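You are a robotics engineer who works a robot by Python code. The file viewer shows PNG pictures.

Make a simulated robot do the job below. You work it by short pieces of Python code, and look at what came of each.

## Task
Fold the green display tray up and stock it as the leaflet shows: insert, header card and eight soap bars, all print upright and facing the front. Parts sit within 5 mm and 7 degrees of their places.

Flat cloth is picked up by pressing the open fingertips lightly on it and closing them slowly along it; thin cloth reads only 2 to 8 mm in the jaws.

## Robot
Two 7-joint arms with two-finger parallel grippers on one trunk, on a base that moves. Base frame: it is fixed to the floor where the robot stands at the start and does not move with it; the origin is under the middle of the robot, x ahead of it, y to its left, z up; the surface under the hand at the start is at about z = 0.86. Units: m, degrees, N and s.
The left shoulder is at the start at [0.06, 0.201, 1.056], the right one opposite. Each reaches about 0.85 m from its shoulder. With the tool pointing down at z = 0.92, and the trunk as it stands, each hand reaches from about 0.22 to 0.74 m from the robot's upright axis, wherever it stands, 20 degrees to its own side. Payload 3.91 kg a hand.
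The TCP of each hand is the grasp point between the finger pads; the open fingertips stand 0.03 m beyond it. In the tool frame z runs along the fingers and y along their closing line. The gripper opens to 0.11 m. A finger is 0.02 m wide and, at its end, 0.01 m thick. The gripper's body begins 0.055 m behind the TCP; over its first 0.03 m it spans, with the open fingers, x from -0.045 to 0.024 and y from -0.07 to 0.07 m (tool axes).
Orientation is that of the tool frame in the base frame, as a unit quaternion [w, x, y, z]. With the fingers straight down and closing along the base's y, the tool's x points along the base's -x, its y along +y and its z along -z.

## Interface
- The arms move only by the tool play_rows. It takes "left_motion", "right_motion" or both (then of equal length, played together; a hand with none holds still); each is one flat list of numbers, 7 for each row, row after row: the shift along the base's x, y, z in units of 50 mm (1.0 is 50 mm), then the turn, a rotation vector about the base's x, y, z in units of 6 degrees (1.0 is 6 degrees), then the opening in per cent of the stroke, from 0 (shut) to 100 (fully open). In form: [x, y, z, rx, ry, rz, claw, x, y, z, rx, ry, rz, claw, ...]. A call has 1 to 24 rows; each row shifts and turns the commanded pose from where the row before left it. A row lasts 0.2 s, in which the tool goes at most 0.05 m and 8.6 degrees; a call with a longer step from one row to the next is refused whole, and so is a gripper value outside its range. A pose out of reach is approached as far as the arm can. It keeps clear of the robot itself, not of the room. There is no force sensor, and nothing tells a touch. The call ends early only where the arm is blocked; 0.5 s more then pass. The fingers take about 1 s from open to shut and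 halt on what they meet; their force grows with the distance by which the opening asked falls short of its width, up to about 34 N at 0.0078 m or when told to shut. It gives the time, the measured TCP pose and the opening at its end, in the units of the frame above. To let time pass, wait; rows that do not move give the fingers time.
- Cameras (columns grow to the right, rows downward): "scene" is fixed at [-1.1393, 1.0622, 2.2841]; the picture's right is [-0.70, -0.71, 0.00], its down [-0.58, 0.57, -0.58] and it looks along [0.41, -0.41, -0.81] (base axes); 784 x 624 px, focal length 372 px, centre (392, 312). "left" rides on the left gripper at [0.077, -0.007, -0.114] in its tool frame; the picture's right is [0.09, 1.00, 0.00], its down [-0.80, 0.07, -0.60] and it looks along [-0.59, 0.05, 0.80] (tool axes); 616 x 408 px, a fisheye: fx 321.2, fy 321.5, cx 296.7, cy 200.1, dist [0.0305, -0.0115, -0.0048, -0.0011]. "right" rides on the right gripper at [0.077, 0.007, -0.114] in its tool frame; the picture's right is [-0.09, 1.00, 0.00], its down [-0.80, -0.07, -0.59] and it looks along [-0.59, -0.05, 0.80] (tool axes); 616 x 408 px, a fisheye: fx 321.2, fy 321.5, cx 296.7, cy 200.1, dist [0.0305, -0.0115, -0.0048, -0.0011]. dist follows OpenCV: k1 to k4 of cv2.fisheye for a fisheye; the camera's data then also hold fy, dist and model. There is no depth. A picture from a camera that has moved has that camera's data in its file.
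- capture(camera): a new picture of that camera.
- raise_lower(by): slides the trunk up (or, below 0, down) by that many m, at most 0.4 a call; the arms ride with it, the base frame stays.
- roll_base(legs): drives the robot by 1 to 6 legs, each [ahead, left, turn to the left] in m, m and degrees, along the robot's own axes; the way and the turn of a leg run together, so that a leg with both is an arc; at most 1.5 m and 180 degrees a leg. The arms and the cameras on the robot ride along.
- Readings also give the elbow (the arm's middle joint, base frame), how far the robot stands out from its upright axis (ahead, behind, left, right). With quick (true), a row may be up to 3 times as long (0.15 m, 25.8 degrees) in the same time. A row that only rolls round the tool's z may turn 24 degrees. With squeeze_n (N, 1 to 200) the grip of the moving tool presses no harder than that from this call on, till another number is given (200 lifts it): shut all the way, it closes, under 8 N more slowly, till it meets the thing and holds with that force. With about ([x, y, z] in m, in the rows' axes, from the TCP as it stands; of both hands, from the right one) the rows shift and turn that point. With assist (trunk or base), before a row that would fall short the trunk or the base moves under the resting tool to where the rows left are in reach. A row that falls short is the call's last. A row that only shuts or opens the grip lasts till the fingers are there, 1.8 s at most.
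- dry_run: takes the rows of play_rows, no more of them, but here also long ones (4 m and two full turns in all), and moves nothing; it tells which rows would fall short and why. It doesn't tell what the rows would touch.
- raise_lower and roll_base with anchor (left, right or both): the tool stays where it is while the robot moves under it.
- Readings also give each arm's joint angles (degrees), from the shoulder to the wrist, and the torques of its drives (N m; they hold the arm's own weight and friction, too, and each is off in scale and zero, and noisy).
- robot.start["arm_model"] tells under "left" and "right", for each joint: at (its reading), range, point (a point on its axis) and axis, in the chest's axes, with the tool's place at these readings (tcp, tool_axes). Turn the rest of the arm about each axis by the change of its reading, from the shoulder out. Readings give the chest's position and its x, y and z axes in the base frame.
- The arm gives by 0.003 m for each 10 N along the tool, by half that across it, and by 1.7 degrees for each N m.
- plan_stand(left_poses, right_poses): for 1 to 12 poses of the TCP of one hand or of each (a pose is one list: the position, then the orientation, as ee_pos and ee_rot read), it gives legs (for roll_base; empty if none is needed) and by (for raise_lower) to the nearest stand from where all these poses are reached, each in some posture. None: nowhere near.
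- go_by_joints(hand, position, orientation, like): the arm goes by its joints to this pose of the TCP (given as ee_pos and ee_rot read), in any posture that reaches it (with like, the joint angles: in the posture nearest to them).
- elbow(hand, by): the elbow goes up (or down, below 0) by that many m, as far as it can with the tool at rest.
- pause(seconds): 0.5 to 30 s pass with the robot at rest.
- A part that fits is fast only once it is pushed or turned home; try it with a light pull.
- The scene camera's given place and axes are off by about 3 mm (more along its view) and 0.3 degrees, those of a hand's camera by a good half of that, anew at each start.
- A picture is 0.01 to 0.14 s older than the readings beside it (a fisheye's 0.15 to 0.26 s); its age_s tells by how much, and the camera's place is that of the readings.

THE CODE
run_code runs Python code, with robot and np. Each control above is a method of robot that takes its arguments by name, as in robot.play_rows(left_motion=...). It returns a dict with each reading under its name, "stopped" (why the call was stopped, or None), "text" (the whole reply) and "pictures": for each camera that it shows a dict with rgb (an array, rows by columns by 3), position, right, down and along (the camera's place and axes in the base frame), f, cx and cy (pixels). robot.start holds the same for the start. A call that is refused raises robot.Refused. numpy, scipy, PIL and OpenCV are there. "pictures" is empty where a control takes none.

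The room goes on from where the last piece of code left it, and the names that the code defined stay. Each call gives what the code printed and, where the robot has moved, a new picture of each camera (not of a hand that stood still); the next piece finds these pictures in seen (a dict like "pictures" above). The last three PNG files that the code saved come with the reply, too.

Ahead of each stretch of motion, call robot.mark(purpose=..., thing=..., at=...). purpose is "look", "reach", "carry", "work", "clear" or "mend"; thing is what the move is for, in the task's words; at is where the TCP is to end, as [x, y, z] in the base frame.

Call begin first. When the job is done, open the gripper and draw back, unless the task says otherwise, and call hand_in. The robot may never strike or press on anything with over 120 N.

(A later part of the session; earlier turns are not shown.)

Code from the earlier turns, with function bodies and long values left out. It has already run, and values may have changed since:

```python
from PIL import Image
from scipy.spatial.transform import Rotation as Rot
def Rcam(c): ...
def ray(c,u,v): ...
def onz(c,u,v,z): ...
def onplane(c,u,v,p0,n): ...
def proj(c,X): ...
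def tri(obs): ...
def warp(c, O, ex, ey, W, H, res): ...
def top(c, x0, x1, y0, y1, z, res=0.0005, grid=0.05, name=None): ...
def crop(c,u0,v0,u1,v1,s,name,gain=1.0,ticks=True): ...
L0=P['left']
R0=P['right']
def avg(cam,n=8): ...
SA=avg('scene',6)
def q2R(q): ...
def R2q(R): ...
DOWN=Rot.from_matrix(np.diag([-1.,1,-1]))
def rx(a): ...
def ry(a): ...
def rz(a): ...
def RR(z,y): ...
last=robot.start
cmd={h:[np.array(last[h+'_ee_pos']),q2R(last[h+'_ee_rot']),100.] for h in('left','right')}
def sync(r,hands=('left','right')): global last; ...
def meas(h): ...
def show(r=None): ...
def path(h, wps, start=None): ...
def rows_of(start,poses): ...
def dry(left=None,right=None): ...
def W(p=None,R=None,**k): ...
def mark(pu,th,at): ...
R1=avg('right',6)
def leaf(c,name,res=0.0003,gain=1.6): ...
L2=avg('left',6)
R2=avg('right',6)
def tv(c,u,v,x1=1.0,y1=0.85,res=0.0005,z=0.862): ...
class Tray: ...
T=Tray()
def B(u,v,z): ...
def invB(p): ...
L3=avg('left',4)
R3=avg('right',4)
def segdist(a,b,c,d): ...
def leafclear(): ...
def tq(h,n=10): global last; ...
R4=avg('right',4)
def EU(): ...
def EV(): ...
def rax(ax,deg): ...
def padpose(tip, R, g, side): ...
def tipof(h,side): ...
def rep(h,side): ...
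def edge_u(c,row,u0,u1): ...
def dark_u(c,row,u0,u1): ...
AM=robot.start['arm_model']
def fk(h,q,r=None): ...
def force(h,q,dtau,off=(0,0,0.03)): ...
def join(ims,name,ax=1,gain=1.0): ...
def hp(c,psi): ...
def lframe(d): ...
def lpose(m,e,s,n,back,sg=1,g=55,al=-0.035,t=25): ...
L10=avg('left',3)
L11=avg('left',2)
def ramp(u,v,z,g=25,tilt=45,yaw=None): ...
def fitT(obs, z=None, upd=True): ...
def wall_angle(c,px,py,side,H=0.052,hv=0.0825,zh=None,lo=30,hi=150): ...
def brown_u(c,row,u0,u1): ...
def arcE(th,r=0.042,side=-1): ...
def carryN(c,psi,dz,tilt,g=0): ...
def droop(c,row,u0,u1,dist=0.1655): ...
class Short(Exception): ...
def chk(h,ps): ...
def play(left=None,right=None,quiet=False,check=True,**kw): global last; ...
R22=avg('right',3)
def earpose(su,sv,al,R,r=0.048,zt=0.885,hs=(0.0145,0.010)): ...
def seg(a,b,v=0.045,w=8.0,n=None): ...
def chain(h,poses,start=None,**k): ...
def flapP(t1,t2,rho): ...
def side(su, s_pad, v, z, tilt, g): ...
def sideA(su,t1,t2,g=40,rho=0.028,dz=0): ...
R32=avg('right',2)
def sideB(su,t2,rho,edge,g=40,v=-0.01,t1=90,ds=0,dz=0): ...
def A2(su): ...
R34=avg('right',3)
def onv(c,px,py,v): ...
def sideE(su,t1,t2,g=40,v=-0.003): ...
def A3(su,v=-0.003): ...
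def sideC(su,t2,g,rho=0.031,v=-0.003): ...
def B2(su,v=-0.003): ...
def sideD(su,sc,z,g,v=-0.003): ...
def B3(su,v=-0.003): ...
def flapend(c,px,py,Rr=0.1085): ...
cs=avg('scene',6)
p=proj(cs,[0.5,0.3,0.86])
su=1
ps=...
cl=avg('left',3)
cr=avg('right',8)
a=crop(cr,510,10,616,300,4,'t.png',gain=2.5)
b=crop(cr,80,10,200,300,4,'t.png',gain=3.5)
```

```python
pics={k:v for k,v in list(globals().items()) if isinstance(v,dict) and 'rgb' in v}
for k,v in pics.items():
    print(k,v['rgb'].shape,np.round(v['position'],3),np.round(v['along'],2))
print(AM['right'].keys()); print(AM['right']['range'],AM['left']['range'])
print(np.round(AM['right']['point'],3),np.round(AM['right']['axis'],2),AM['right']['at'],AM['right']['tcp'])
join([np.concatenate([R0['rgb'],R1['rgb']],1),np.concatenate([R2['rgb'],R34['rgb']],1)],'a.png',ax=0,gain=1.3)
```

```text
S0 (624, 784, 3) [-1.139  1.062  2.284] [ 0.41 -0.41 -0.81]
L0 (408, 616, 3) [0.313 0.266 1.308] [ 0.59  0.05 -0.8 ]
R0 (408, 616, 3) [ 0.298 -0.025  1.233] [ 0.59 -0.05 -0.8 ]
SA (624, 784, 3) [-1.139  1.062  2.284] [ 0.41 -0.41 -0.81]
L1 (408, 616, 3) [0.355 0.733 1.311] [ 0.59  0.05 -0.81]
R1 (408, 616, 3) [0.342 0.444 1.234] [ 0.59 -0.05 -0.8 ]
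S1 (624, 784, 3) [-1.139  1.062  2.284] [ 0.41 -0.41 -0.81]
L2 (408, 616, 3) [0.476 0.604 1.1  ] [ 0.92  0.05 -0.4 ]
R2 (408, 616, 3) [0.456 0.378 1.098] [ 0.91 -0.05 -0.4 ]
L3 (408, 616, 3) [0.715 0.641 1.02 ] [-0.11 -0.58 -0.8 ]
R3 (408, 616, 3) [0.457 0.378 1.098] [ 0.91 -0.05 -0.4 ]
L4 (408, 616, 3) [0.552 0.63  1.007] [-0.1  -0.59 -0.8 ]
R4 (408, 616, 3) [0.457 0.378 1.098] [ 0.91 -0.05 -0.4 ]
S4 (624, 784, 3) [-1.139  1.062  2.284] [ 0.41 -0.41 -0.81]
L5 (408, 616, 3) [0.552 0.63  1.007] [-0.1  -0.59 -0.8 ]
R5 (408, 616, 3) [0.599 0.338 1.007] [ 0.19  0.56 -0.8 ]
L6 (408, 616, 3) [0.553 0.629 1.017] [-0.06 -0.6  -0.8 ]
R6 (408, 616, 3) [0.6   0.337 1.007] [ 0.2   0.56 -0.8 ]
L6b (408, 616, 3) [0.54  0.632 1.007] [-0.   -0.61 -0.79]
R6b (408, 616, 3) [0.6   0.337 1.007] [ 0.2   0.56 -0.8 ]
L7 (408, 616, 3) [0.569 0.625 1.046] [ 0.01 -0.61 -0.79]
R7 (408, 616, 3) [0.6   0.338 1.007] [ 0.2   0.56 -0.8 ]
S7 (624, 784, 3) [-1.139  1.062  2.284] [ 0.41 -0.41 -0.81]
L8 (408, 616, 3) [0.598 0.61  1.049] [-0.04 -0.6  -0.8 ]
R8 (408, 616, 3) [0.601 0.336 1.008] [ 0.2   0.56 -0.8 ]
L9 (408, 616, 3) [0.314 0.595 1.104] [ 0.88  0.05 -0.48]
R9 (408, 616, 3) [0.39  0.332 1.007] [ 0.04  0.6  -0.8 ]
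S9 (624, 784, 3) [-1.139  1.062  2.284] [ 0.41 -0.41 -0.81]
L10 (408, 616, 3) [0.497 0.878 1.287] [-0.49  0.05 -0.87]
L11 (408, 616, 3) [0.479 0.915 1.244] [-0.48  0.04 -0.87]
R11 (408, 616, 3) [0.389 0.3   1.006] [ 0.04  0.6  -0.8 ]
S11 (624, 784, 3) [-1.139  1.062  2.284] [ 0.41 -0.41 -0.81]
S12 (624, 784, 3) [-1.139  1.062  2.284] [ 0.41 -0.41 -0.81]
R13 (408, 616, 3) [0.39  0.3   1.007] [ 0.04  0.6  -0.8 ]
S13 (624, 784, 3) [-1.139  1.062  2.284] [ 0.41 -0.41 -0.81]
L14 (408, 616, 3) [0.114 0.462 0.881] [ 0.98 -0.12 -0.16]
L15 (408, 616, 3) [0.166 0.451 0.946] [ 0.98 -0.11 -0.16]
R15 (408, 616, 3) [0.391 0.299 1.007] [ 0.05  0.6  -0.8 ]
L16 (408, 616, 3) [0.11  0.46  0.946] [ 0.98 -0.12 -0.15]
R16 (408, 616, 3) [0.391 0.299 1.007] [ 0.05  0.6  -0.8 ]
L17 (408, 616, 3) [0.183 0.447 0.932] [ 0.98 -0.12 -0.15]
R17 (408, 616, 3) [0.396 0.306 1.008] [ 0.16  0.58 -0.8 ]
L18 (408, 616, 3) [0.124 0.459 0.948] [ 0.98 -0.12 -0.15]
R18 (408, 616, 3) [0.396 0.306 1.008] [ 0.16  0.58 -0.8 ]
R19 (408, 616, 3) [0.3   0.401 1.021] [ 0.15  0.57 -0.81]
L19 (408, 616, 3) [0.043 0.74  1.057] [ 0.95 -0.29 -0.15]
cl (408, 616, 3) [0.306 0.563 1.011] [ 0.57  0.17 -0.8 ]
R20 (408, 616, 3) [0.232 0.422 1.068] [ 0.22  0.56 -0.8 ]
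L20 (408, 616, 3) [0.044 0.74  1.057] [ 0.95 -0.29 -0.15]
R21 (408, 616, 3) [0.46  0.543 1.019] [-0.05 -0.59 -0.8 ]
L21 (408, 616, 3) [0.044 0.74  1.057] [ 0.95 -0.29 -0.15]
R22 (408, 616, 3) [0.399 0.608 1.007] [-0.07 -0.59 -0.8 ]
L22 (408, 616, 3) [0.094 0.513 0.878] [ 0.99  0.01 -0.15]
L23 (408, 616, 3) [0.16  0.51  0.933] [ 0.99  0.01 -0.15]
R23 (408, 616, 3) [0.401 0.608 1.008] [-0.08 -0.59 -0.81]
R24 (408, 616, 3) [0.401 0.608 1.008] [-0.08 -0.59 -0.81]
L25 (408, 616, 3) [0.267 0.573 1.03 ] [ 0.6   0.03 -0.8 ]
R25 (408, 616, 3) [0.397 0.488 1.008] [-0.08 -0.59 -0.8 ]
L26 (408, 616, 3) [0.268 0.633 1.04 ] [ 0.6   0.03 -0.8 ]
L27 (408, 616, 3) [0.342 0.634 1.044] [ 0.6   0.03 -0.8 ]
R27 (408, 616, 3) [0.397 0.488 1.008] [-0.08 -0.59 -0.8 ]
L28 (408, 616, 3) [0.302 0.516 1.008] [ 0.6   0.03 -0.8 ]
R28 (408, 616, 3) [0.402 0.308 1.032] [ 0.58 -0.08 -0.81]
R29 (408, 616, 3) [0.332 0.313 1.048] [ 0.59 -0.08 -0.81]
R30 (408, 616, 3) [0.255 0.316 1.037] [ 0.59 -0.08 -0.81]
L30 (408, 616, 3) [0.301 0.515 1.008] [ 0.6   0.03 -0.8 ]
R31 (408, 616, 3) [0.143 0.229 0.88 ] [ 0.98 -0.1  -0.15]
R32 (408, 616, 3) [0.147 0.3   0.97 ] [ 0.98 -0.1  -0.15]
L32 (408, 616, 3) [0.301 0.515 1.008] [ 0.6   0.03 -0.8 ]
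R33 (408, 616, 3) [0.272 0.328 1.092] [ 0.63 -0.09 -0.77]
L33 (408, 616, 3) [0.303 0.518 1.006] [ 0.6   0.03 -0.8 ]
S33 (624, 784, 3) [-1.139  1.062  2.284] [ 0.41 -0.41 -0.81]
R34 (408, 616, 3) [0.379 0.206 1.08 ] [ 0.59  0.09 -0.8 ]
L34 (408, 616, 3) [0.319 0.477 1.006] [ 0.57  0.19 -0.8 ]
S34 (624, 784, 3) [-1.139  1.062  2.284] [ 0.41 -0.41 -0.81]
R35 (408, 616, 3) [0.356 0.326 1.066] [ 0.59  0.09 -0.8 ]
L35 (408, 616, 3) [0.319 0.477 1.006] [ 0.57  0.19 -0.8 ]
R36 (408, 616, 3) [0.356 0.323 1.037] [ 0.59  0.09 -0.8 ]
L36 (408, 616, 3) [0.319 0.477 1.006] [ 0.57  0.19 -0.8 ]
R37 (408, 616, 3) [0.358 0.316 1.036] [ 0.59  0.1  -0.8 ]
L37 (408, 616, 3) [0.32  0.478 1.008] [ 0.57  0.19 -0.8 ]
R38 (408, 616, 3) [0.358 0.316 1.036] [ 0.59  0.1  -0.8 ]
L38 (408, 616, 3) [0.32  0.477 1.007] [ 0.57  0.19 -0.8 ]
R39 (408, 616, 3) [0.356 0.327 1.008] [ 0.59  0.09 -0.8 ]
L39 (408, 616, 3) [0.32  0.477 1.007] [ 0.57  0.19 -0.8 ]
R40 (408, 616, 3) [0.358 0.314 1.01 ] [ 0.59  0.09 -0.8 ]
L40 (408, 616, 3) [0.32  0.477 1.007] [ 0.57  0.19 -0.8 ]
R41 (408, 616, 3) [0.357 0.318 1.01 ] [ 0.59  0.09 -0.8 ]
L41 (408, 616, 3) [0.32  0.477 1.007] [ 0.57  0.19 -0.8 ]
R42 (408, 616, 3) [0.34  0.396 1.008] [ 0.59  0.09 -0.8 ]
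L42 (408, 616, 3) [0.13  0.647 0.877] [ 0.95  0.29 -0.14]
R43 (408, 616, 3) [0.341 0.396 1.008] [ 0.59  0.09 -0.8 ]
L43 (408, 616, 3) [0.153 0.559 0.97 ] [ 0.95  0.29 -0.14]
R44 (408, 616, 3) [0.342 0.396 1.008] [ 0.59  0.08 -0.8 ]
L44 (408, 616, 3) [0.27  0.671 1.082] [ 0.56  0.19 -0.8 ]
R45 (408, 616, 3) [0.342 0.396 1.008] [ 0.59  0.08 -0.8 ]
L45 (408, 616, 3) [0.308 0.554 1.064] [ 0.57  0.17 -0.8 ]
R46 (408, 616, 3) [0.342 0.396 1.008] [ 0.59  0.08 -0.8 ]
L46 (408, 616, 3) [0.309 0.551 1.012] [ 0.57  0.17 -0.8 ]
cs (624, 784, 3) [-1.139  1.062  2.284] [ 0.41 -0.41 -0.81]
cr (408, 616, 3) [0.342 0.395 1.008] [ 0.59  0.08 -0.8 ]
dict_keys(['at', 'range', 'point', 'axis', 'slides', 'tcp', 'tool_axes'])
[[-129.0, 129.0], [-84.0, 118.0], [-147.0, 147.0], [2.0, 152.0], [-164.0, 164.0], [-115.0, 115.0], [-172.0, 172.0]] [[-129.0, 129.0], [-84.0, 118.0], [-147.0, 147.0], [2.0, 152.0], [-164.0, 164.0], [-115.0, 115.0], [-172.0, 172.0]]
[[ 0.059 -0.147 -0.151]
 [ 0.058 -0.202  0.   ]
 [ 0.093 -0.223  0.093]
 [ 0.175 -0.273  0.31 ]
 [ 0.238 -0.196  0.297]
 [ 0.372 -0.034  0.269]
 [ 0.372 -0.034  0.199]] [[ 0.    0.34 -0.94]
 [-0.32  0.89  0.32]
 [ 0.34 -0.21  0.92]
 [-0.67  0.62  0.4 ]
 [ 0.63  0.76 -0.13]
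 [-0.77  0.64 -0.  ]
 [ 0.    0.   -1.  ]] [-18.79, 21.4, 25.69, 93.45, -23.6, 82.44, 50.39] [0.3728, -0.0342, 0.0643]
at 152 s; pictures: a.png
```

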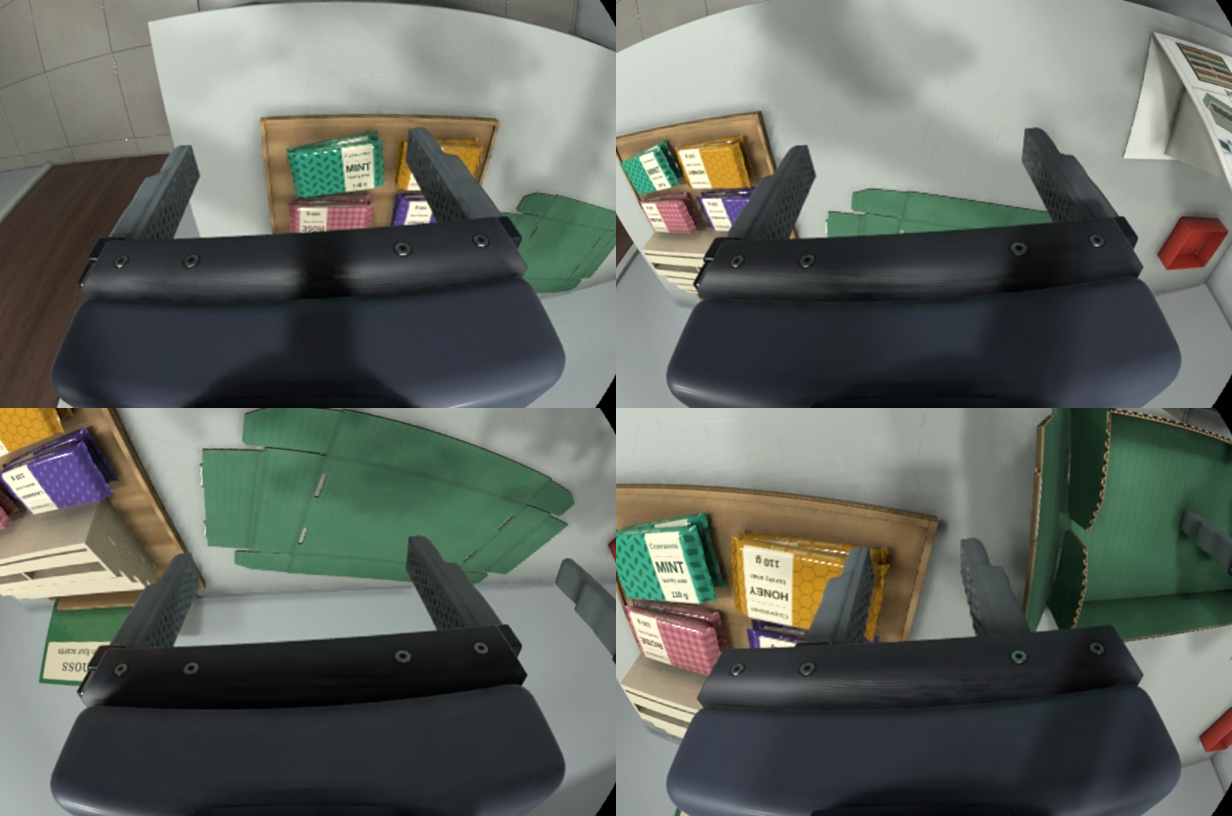

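```python
def up(c): return c['rgb'][::-1,::-1]
join([np.concatenate([L3['rgb'],R22['rgb']],1),np.concatenate([R32['rgb'],L0['rgb']],1),np.concatenate([L2['rgb'],R3['rgb']],1)],'a.png',ax=0,gain=1.3)
crop(SA,250,130,350,220,10,'b.png',gain=1.2)
```

```text
at 152 s; pictures: a.png, b.png
```

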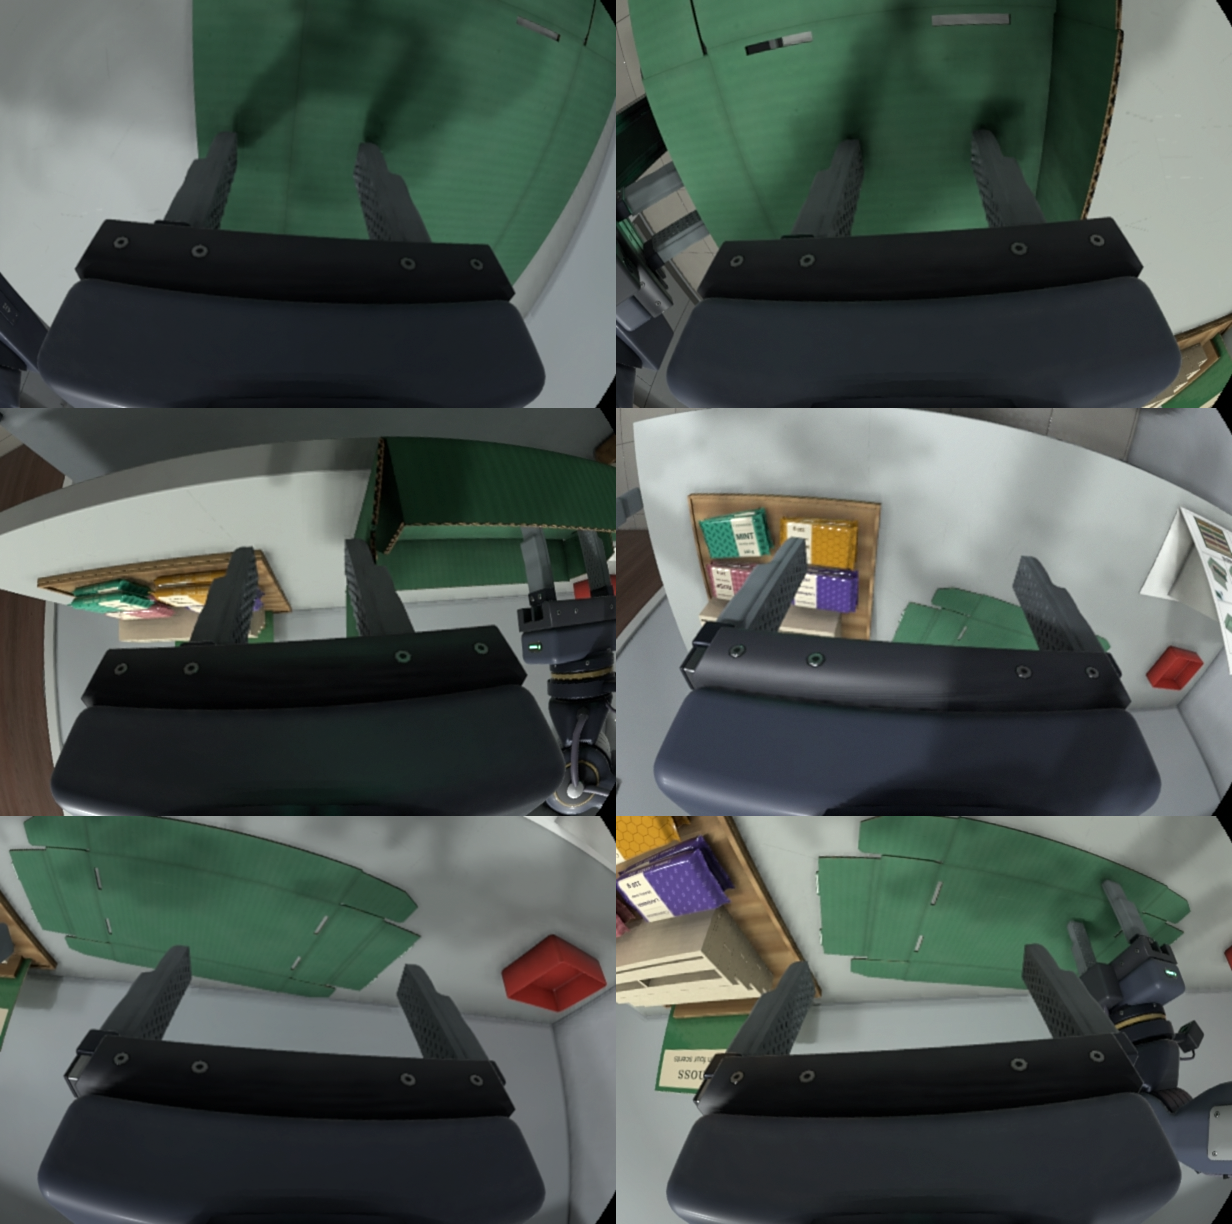

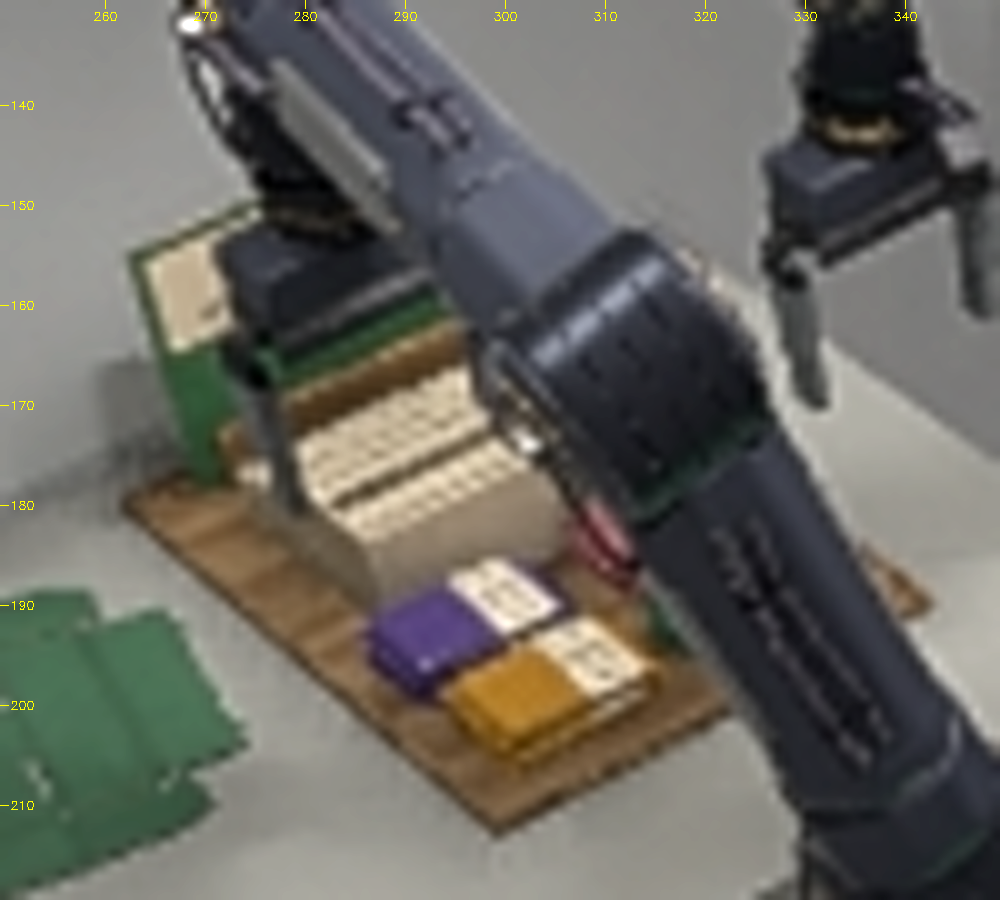

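```python
R2a=dict(R2); R2a['rgb']=((R2['rgb'].astype(float)+R3['rgb']+R4['rgb'])/3).astype(np.uint8)
crop(R2,0,60,220,290,5,'a.png',gain=1.3)
crop(cs,250,130,350,220,10,'b.png',gain=1.2)
for k in ['L10','L11']:
    pass
join([L10['rgb'][::-1,::-1],L11['rgb'][::-1,::-1]],'c.png')
```

```text
at 152 s; pictures: a.png, b.png, c.png
```

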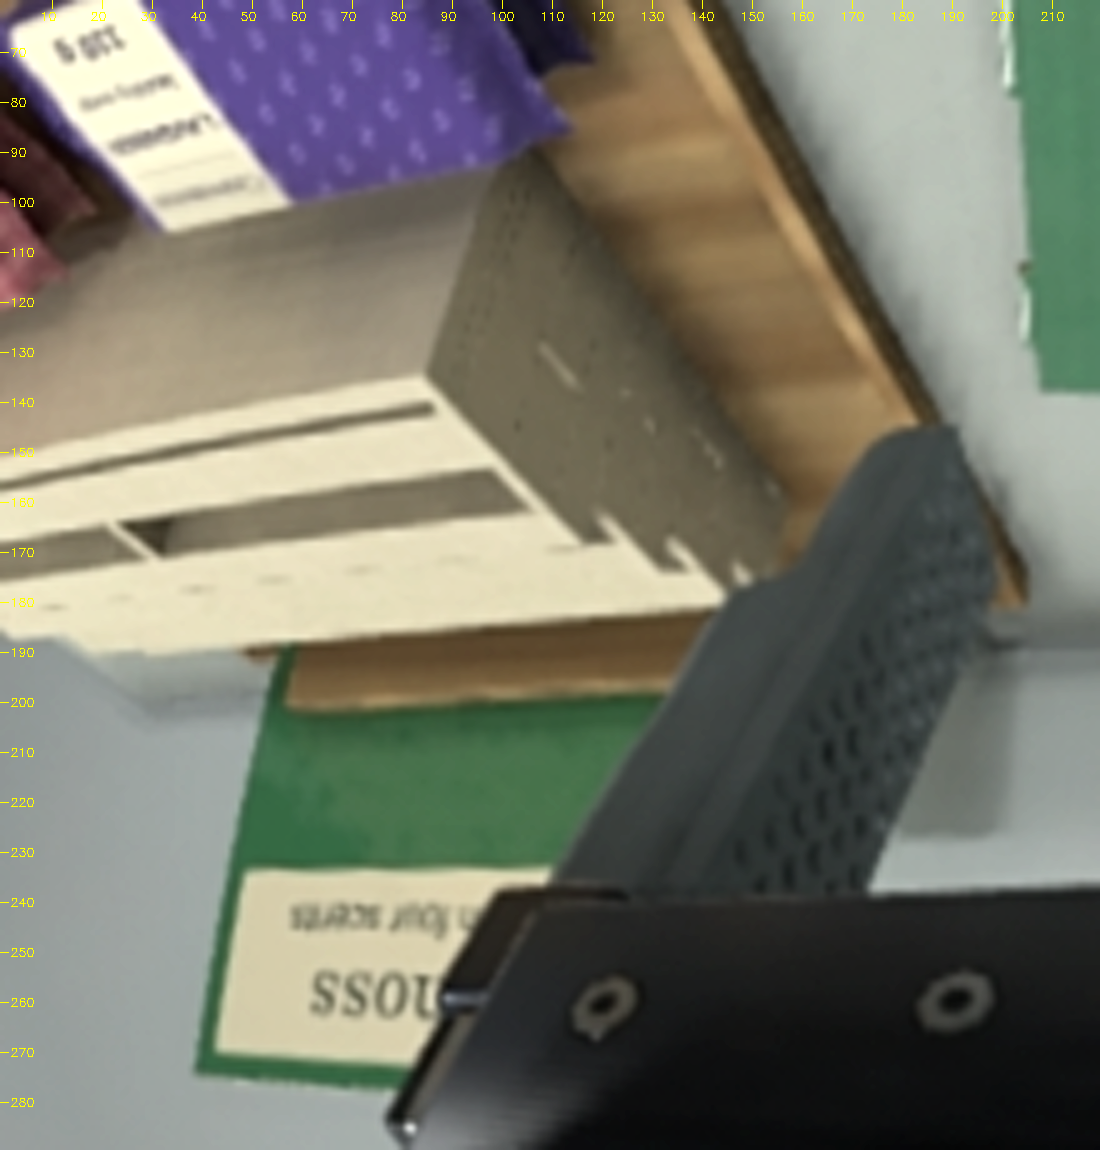

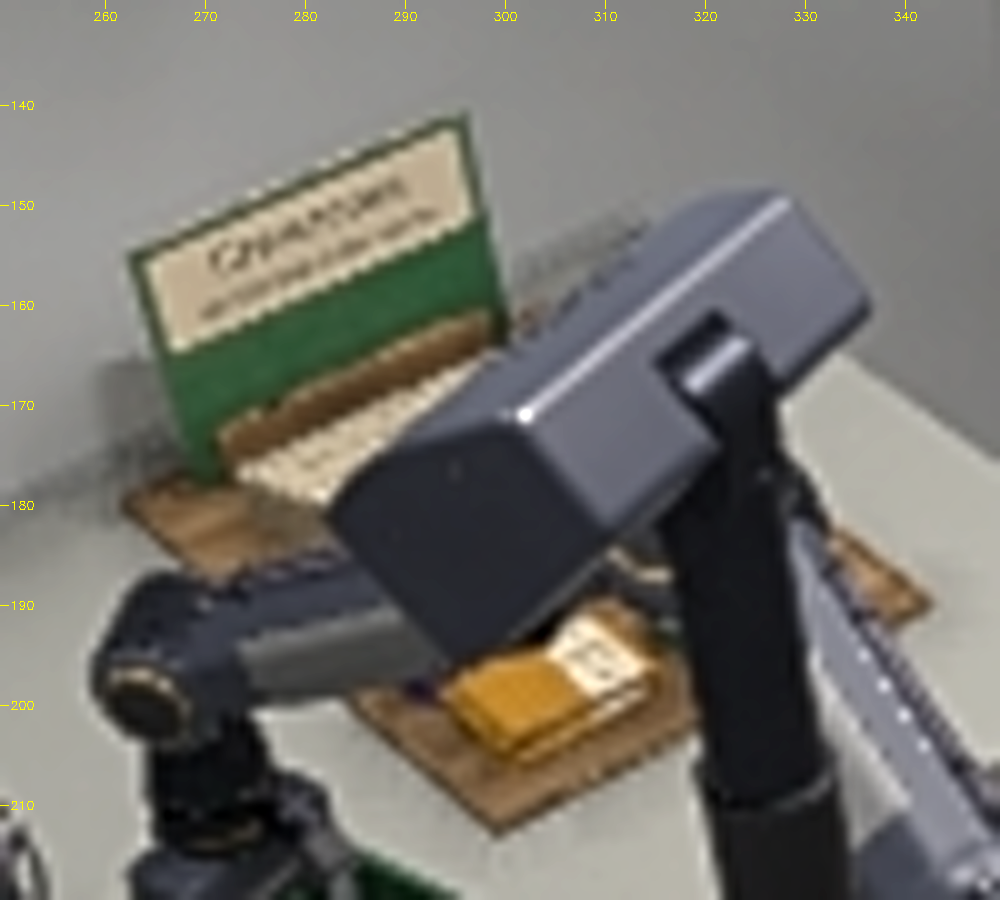

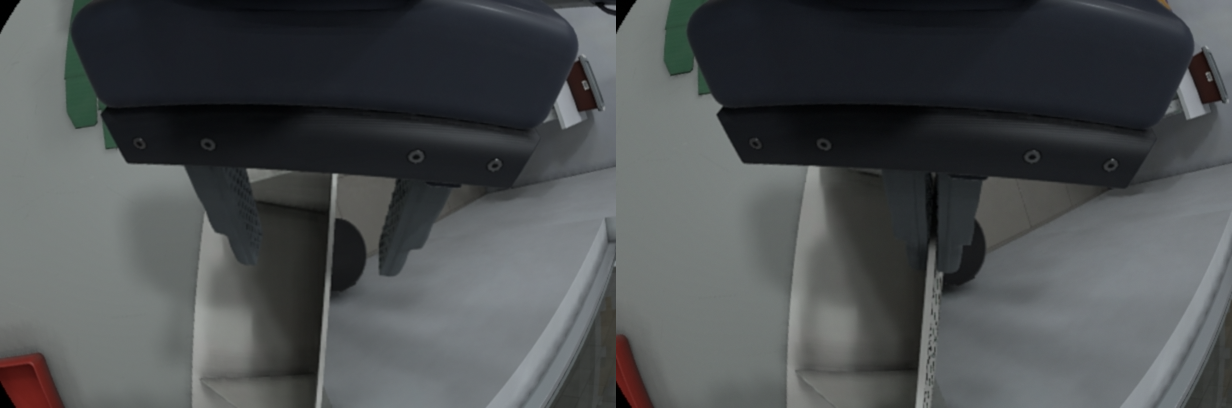

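```python
print('hdr top right',tri([(R2,38.3,274.2),(cs,295.8,140.8)]))
print('hdr label low right',tri([(R2,48.7,233.6),(cs,297.2,151.0)]))
print('holder top right',tri([(R2,56.8,201.5),(cs,298,160.3)]))
X=tri([(R2,38.3,274.2),(cs,295.8,140.8)])[0]
print('hdr top left',onz(cs,262.2,155,X[2]))
print('insert back-left top',tri([(R2,85,135),(SA,285.5,184)]))
print('board corners',onz(SA,299,212.2,0.868),onz(SA,261.5,180,0.868),onz(SA,342.5,189.5,0.868),tri([(R2,204.5,180),(SA,261.7,180.5)]))
print('lav label corners',tri([(R2,32,106),(SA,300,185)]),tri([(R2,58,100),(SA,294,187.5)]))
```

```text
hdr top right (array([ 0.8369, -0.06  ,  1.0285]), [array([0.2, 0.2]), array([0.1, 0. ])])
hdr label low right (array([ 0.845 , -0.0591,  0.9574]), [array([0.3, 0.5]), array([0.1, 0.1])])
holder top right (array([ 0.8335, -0.0434,  0.9049]), [array([0.2, 0.5]), array([0.1, 0.1])])
hdr top left [0.8521 0.1737 1.0285]
insert back-left top (array([0.6456, 0.1789, 0.9357]), [array([0. , 0.1]), array([0., 0.])])
board corners [0.4605 0.2346 0.868 ] [0.875  0.2174 0.868 ] [ 0.4446 -0.0811  0.868 ] (array([0.8478, 0.2274, 0.8835]), [array([ 0.8, -0.1]), array([ 0.2, -0.1])])
lav label corners (array([0.6281, 0.0962, 0.8949]), [array([-0.2,  0.9]), array([0. , 0.2])]) (array([0.6284, 0.1395, 0.8988]), [array([-0.3,  1.2]), array([0. , 0.2])])
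at 152 s; pictures: none, as the robot has not moved
```

```python
z=0.9357
for n,(u,v) in dict(corner=(85,135),backedge0=(0,149.7),hs_back=(85,140),hs_front=(87,142.3),hs0b=(0,155.7),hs0f=(0,157.7),s1_back=(98,153.3),s1_front=(107,161.7),div_b=(22,164),div_f=(33,171.5),s1b0=(0,167.2),s1f0=(0,175.7),step1=(117,168)).items():
    print(n,np.round(onz(R2,u,v,z),4))
p0=np.array([0.6456,0.1789,0.9357]); 
a=onz(R2,117,168,z)-p0; print(np.degrees(np.arctan2(a[1],a[0])))
b=onz(R2,0,149.7,z)-p0; print(np.degrees(np.arctan2(b[1],b[0])))
n=np.array([np.sin(np.radians(2)),np.cos(np.radians(2)),0])
for nm,(u,v) in dict(t2a=(118.7,162),t2b=(131.5,173.7),t3a=(132.5,167),t3b=(144,178.7),t4a=(146,172),bot1=(106,90),bot2=(158,160),tri1=(107,128),tri2=(115,137)).items():
    print(nm,np.round(onplane(R2,u,v,p0,n),4))
im=warp(R2a,p0+np.array([-0.02,0.0007,0.02]),[n[1],-n[0],0],[0,0,-1],0.2,0.11,0.0002)
Image.fromarray(np.clip(im*1.4,0,255).astype(np.uint8)).save('a.png')
top(R2a,0.62,0.84,-0.1,0.22,0.9357,0.0003,0.02,'b.png')
top(R1,0.62,0.84,-0.1,0.22,0.9357,0.0003,0.02,'c.png')
```

```text
corner [0.6454 0.179  0.9357]
backedge0 [0.6358 0.0516 0.9357]
hs_back [0.6525 0.1737 0.9357]
hs_front [0.6565 0.1734 0.9357]
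hs0b [0.6455 0.0394 0.9357]
hs0f [0.6489 0.0352 0.9357]
s1_back [0.6768 0.173  0.9357]
s1_front [0.6937 0.1732 0.9357]
div_b [0.67   0.0571 0.9357]
div_f [0.6889 0.0586 0.9357]
s1b0 [0.6663 0.0132 0.9357]
s1f0 [ 0.6836 -0.0091  0.9357]
step1 [0.7081 0.177  0.9357]
-1.7078885859391404
-94.42476282539435
t2a [0.7091 0.1767 0.9277]
t2b [0.739  0.1756 0.926 ]
t3a [0.7382 0.1757 0.9176]
t3b [0.7693 0.1746 0.9168]
t4a [0.7712 0.1745 0.9064]
bot1 [0.6527 0.1787 0.8742]
bot2 [0.7972 0.1736 0.8735]
tri1 [0.6739 0.1779 0.9077]
tri2 [0.6913 0.1773 0.9072]
at 152 s; pictures: a.png, b.png, c.png
```

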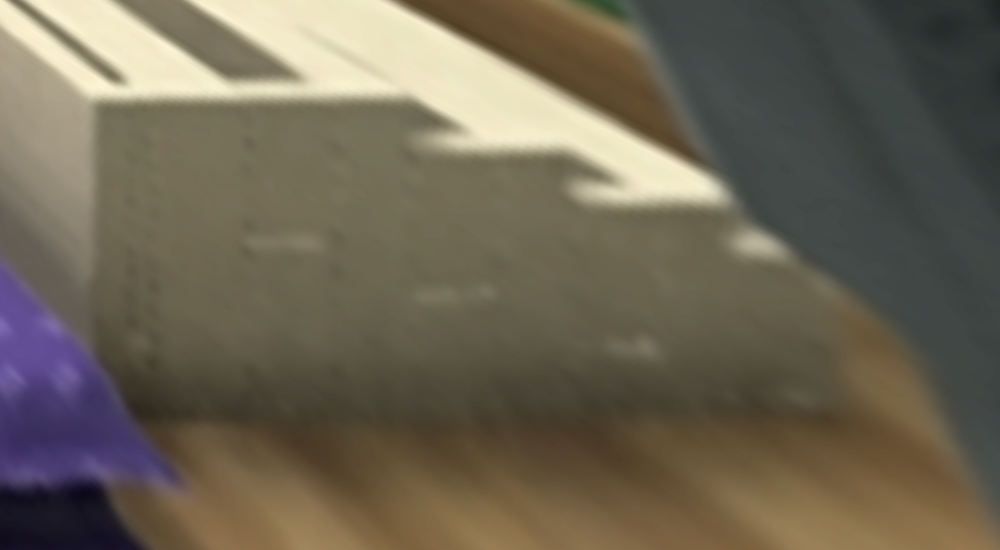

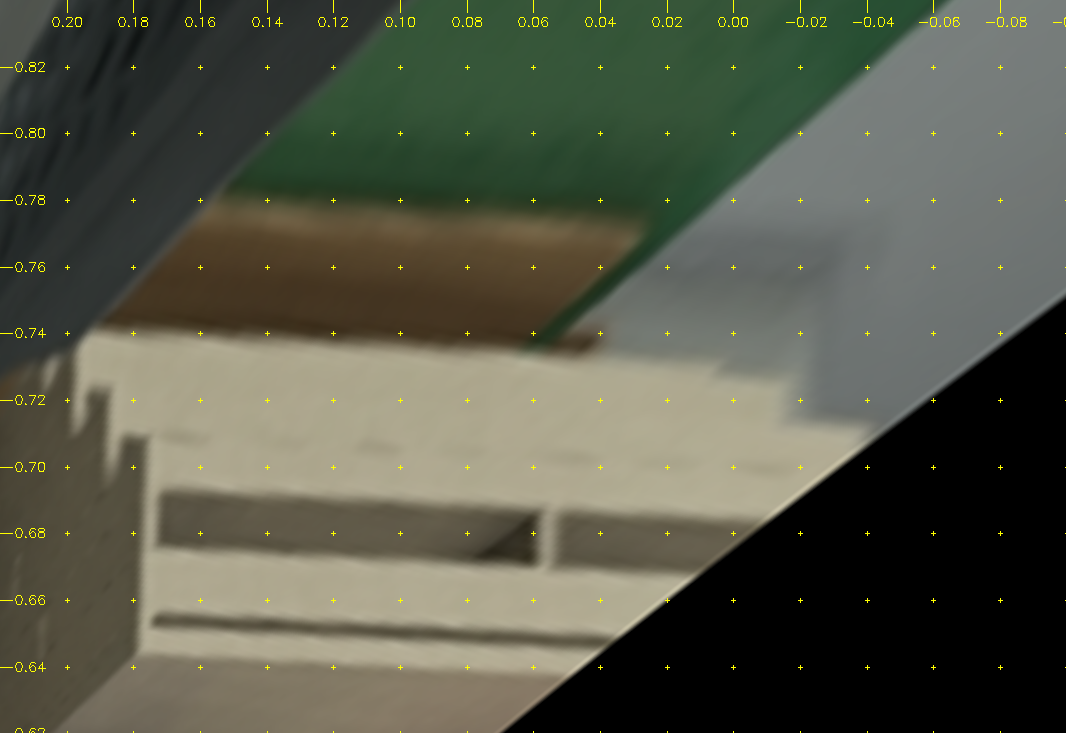

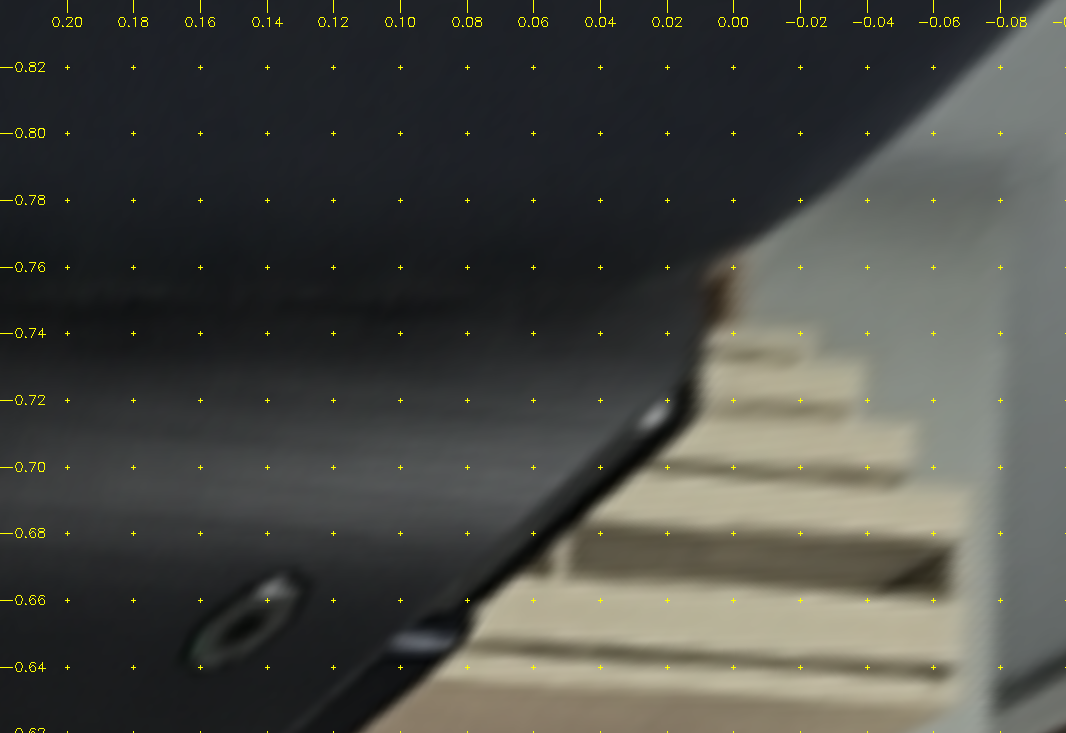

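```python
def P7(p,R): return [float(x) for x in p]+[float(x) for x in R2q(R)]
hd=P7([0.845,0.057,1.03],rz(86.4)*DOWN); hd2=P7([0.845,0.057,1.09],rz(86.4)*DOWN)
ins=P7([0.695,0.04,0.944],rz(86)*DOWN)
pl=P7([0.55,0.42,1.03],rz(88)*DOWN)
for nm,kw in [('hdr R',dict(right_poses=[hd,hd2])),('all R',dict(right_poses=[hd,hd2,ins,pl])),('hdr L',dict(left_poses=[hd,hd2])),('ins R',dict(right_poses=[ins,pl]))]:
    try: print(nm,robot.plan_stand(**kw)['text'])
    except Exception as e: print(nm,e)
print(robot.start['text'][:1500])
crop(cs,270,230,430,430,5,'a.png',gain=1.5)
top(cs,-0.55,0.5,0.1,0.9,0.25,0.001,0.1,'b.png')
```

```text
hdr R legs: None
by: None
all R legs: None
by: None
hdr L legs: [[0.75, -1.05, 0.0]]
by: 0.0
ins R legs: [[0.15, -0.3, 0.0], [0.0, 0.0, 60.0]]
by: 0.0
time_s: 0.0
left_ee_pos: [0.3886, 0.2728, 1.1949]
left_ee_rot: [0.0, 0.0, 1.0, 0.001]
left_grip_width: 0.1099
left_joint angles: [-8.7, 3.3, 0.4, 84.7, -19.9, 95.0, 7.9]
left_joint torques: [-2.08, -5.93, 2.05, -6.32, 0.05, 0.06, -0.02]
left_elbow: [0.0789, 0.3137, 1.3736]
right_ee_pos: [0.3768, -0.0338, 1.1193]
right_ee_rot: [0.0, 0.0, 1.0, -0.001]
right_grip_width: 0.11
right_joint angles: [-18.8, 21.4, 25.7, 93.5, -23.6, 82.4, 50.4]
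right_joint torques: [-2.93, -9.82, 2.51, -5.71, 0.03, 0.11, 0.02]
right_elbow: [0.1774, -0.2702, 1.3638]
trunk travel left (down, up): [-0.5, 0.09]
robot x, y, heading: [0.0013, 0.0002, 0.0]
stands out: [0.434, 0.287, 0.38, 0.344]
chest position: [0.0015, -0.0008, 1.0565]
chest axes: [[1.0, 0.0, -0.0014], [0.0, 1.0, -0.0005], [0.0014, 0.0005, 1.0]]
at 152 s; pictures: scene, a.png, b.png
```

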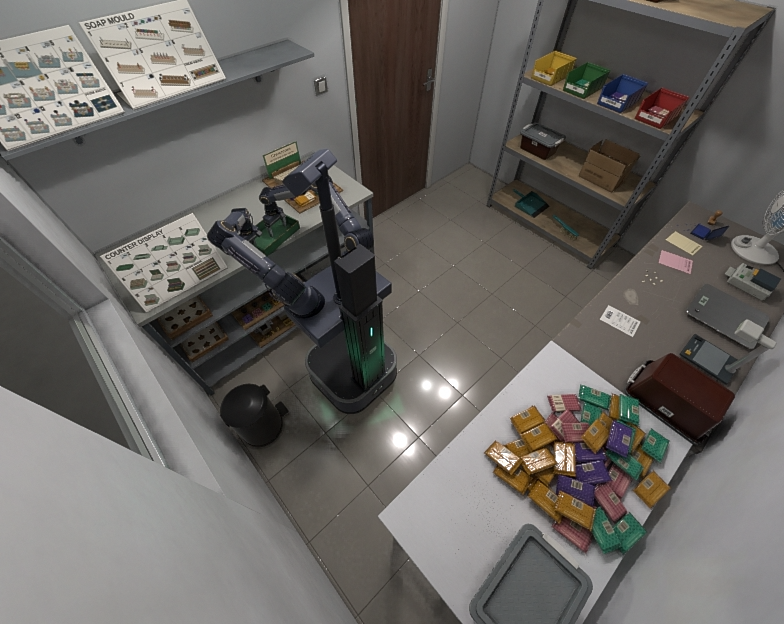

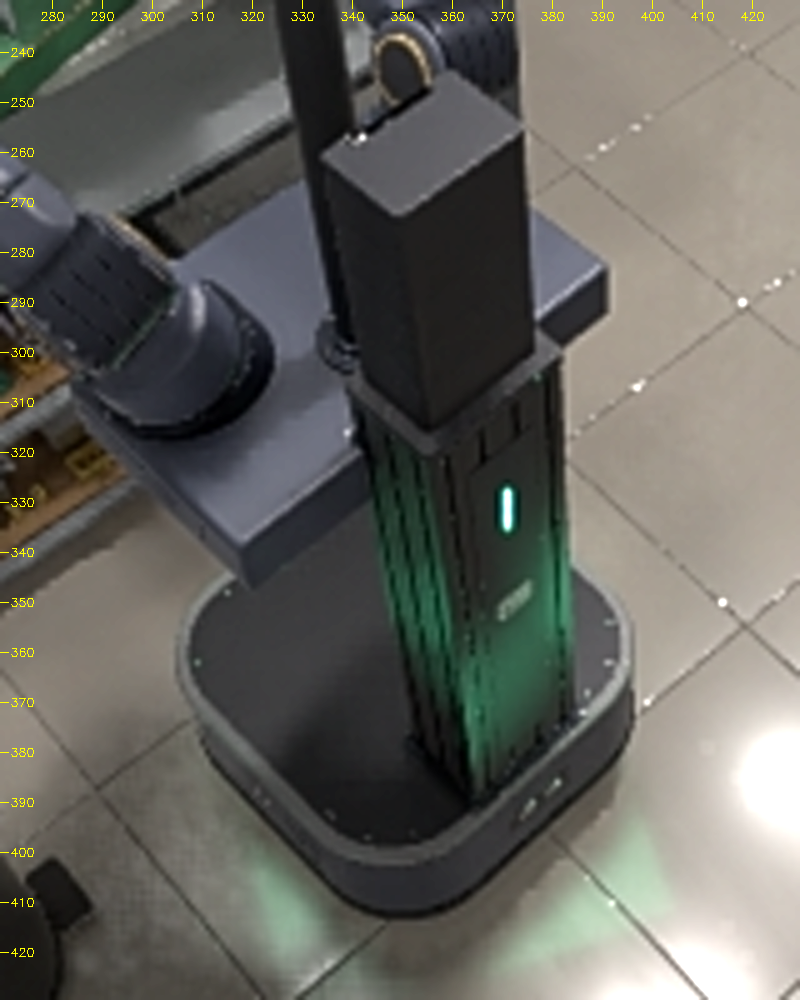

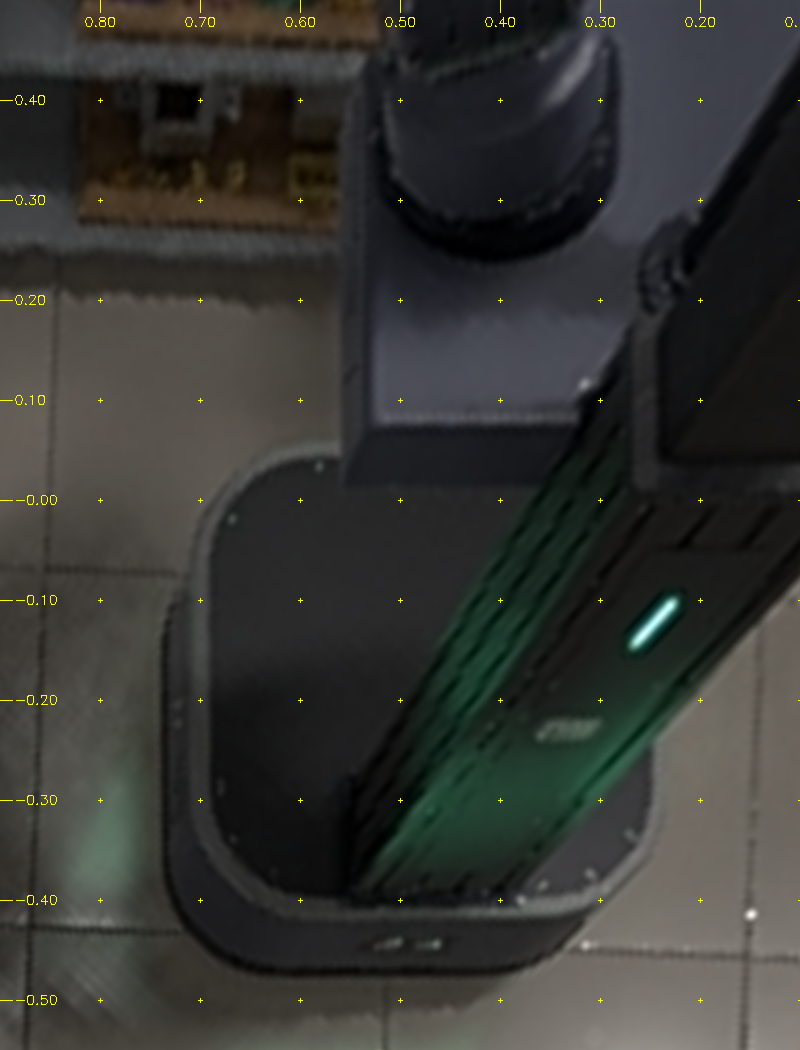

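```python
print('grip in tray',invB(meas('left')[0]))
p0=cmd['left'][0].copy();R0_=cmd['left'][1]
c0=np.array([*T.c,0]); c1=np.array([0.46,0.53,0]); dpsi=177.7-T.psi
off=p0-c0
def turnpose(s,dz):
    r=rz(dpsi*s); return [c0+(c1-c0)*s+r.apply(off)+[0,0,dz],r*R0_,0]
Lp=[list(cmd['left'])]*2+[turnpose(0,0.006),turnpose(0.015,0.012)]+[turnpose(s,0.012) for s in np.linspace(0.015,0.985,22)[1:]]+[turnpose(1,0.007),turnpose(1,0.001)]
Rp=path('right',[W(d=[0,0,0.04],g=70),W(d=[-0.005,-0.01,0.045],g=55),W([0.36,0.32,1.03],rz(5)*DOWN,g=40),W([0.22,0.08,1.12],rz(-15)*DOWN,g=25,v=0.04)])
print(len(Lp),len(Rp))
Rp+= [Rp[-1]]*(len(Lp)-len(Rp))
dry(left=Lp[::-1][::2][::-1],right=Rp[::-1][::2][::-1])
# chest plate size from the scene picture
bp=np.array(last['robot x, y, heading'][:2])
for z in (0.84,0.86,0.88,0.9,0.92):
    print(z,np.round(onz(cs,318.5,338,z)[:2]-bp,3),np.round(onz(cs,391,283,z)[:2]-bp,3),np.round(onz(cs,284,309,z)[:2]-bp,3),np.round(onz(cs,319.5,347,z-0.06)[:2]-bp,3))
```

```text
grip in tray [ 0.1312 -0.0013  0.8962]
27 14
every row is in reach
0.84 [-0.097  0.213] [-0.097 -0.25 ] [0.149 0.229] [-0.103  0.224]
0.86 [-0.109  0.218] [-0.109 -0.238] [0.133 0.234] [-0.114  0.229]
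0.88 [-0.121  0.223] [-0.121 -0.227] [0.118 0.239] [-0.126  0.234]
0.9 [-0.133  0.229] [-0.133 -0.215] [0.103 0.244] [-0.137  0.239]
0.92 [-0.145  0.234] [-0.145 -0.203] [0.087 0.249] [-0.149  0.244]
at 152 s; pictures: scene
```

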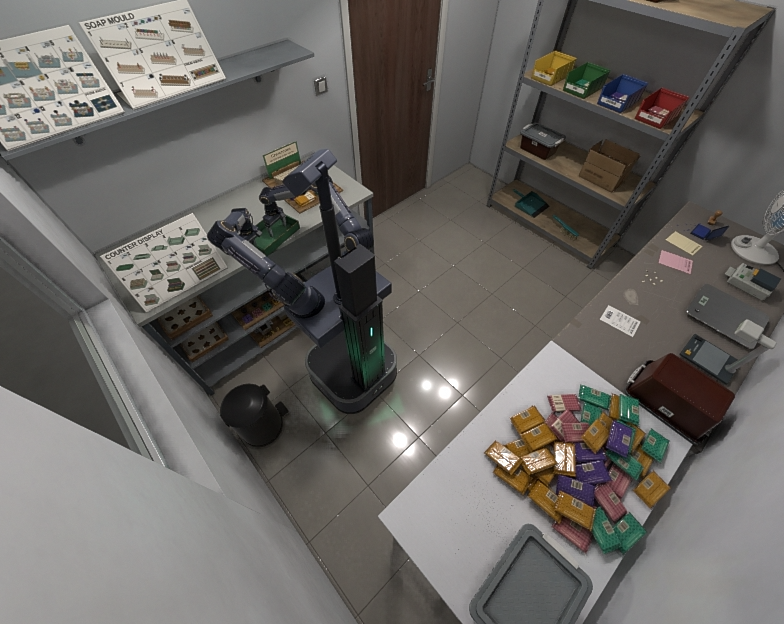

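```python
from scipy.interpolate import CubicSpline, PchipInterpolator
def spline(h,keys,start=None):
    # keys: list of (n_rows, p, R, g): smooth path through the keys
    s=start or cmd[h]; t=np.cumsum([0]+[k[0] for k in keys])
    Pp=PchipInterpolator(t,np.array([s[0]]+[k[1] for k in keys])); G=np.array([s[2]]+[k[3] for k in keys],float)
    Rs=[s[1]]+[k[2] for k in keys]; out=[]
    for i in range(1,t[-1]+1):
        j=np.searchsorted(t,i)-1; f=(i-t[j])/(t[j+1]-t[j])
        out.append([Pp(i),Rot.from_rotvec((Rs[j+1]*Rs[j].inv()).as_rotvec()*f)*Rs[j],float(G[j]+(G[j+1]-G[j])*f)])
    return out
def steps(h,ps,start=None):
    a=[start or cmd[h]]+list(ps)
    return round(max(np.linalg.norm(a[i+1][0]-a[i][0]) for i in range(len(ps))),4),round(max(np.degrees((a[i+1][1]*a[i][1].inv()).magnitude()) for i in range(len(ps))),2)
Rp=spline('right',[(2,[0.416,0.40,0.965],rz(13.8)*DOWN,70),(4,[0.37,0.29,1.04],rz(-15)*DOWN,50),(7,[0.25,0.06,1.10],rz(-72)*DOWN,25),(7,[0.09,-0.04,1.10],rz(-128)*DOWN,20),(6,[-0.03,-0.06,1.10],rz(-174)*DOWN,20)])
print(steps('right',Rp),steps('left',Lp),len(Rp),len(Lp))
mark('carry','display tray (turn its printed front to the robot)',Lp[-1][0])
play(left=Lp,right=Rp)
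print(last['text'][-700:])
```

```text
(np.float64(0.0448), np.float64(8.14)) (np.float64(0.0197), np.float64(7.69)) 26 27
t 159.1 stopped None
left [0.4589 0.4002 0.8971] err mm [1.1 0.2 1.1] deg [ 0.   0.2 -0.1] w 0.0085 
   q [-20.8, 83.9, 23.0, 23.3, 139.0, -85.2, 30.3] elbow [0.1966, 0.5688, 1.13] tq [-5.3, -18.97, 1.41, -4.83, 0.0, 0.01, -0.01]
right [-0.0311 -0.0605  1.0997] err mm [-1.1 -0.5 -0.3] deg [-0.   0.1 -0. ] w 0.0214 
   q [56.1, -13.5, -9.9, 99.8, -10.7, 75.2, 109.2] elbow [-0.1615, 0.2142, 1.3859] tq [-0.45, -7.95, 1.23, -6.24, -0.06, 0.12, 0.06]
left_elbow: [0.1966, 0.5688, 1.13]
right_ee_pos: [-0.0311, -0.0605, 1.0997]
right_ee_rot: [0.0, 0.999, 0.052, -0.001]
right_grip_width: 0.0214
right_joint angles: [56.1, -13.5, -9.9, 99.8, -10.7, 75.2, 109.2]
right_joint torques: [-0.45, -7.95, 1.23, -6.24, -0.06, 0.12, 0.06]
right_elbow: [-0.1615, 0.2142, 1.3859]
left joints allow a turn about the tool's z of: [200.0, -140.0]
right joints allow a turn about the tool's z of: [70.0, -330.0]
trunk travel left (down, up): [-0.499, 0.091]
robot x, y, heading: [-0.1793, 0.4645, 0.4]
stands out: [0.739, 0.287, 0.291, 0.586]
chest position: [-0.1764, 0.464, 1.0528]
chest axes: [[1.0, 0.0056, -0.0015], [-0.0056, 1.0, 0.0012], [0.0015, -0.0012, 1.0]]
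at 159 s; pictures: scene, right, left
```

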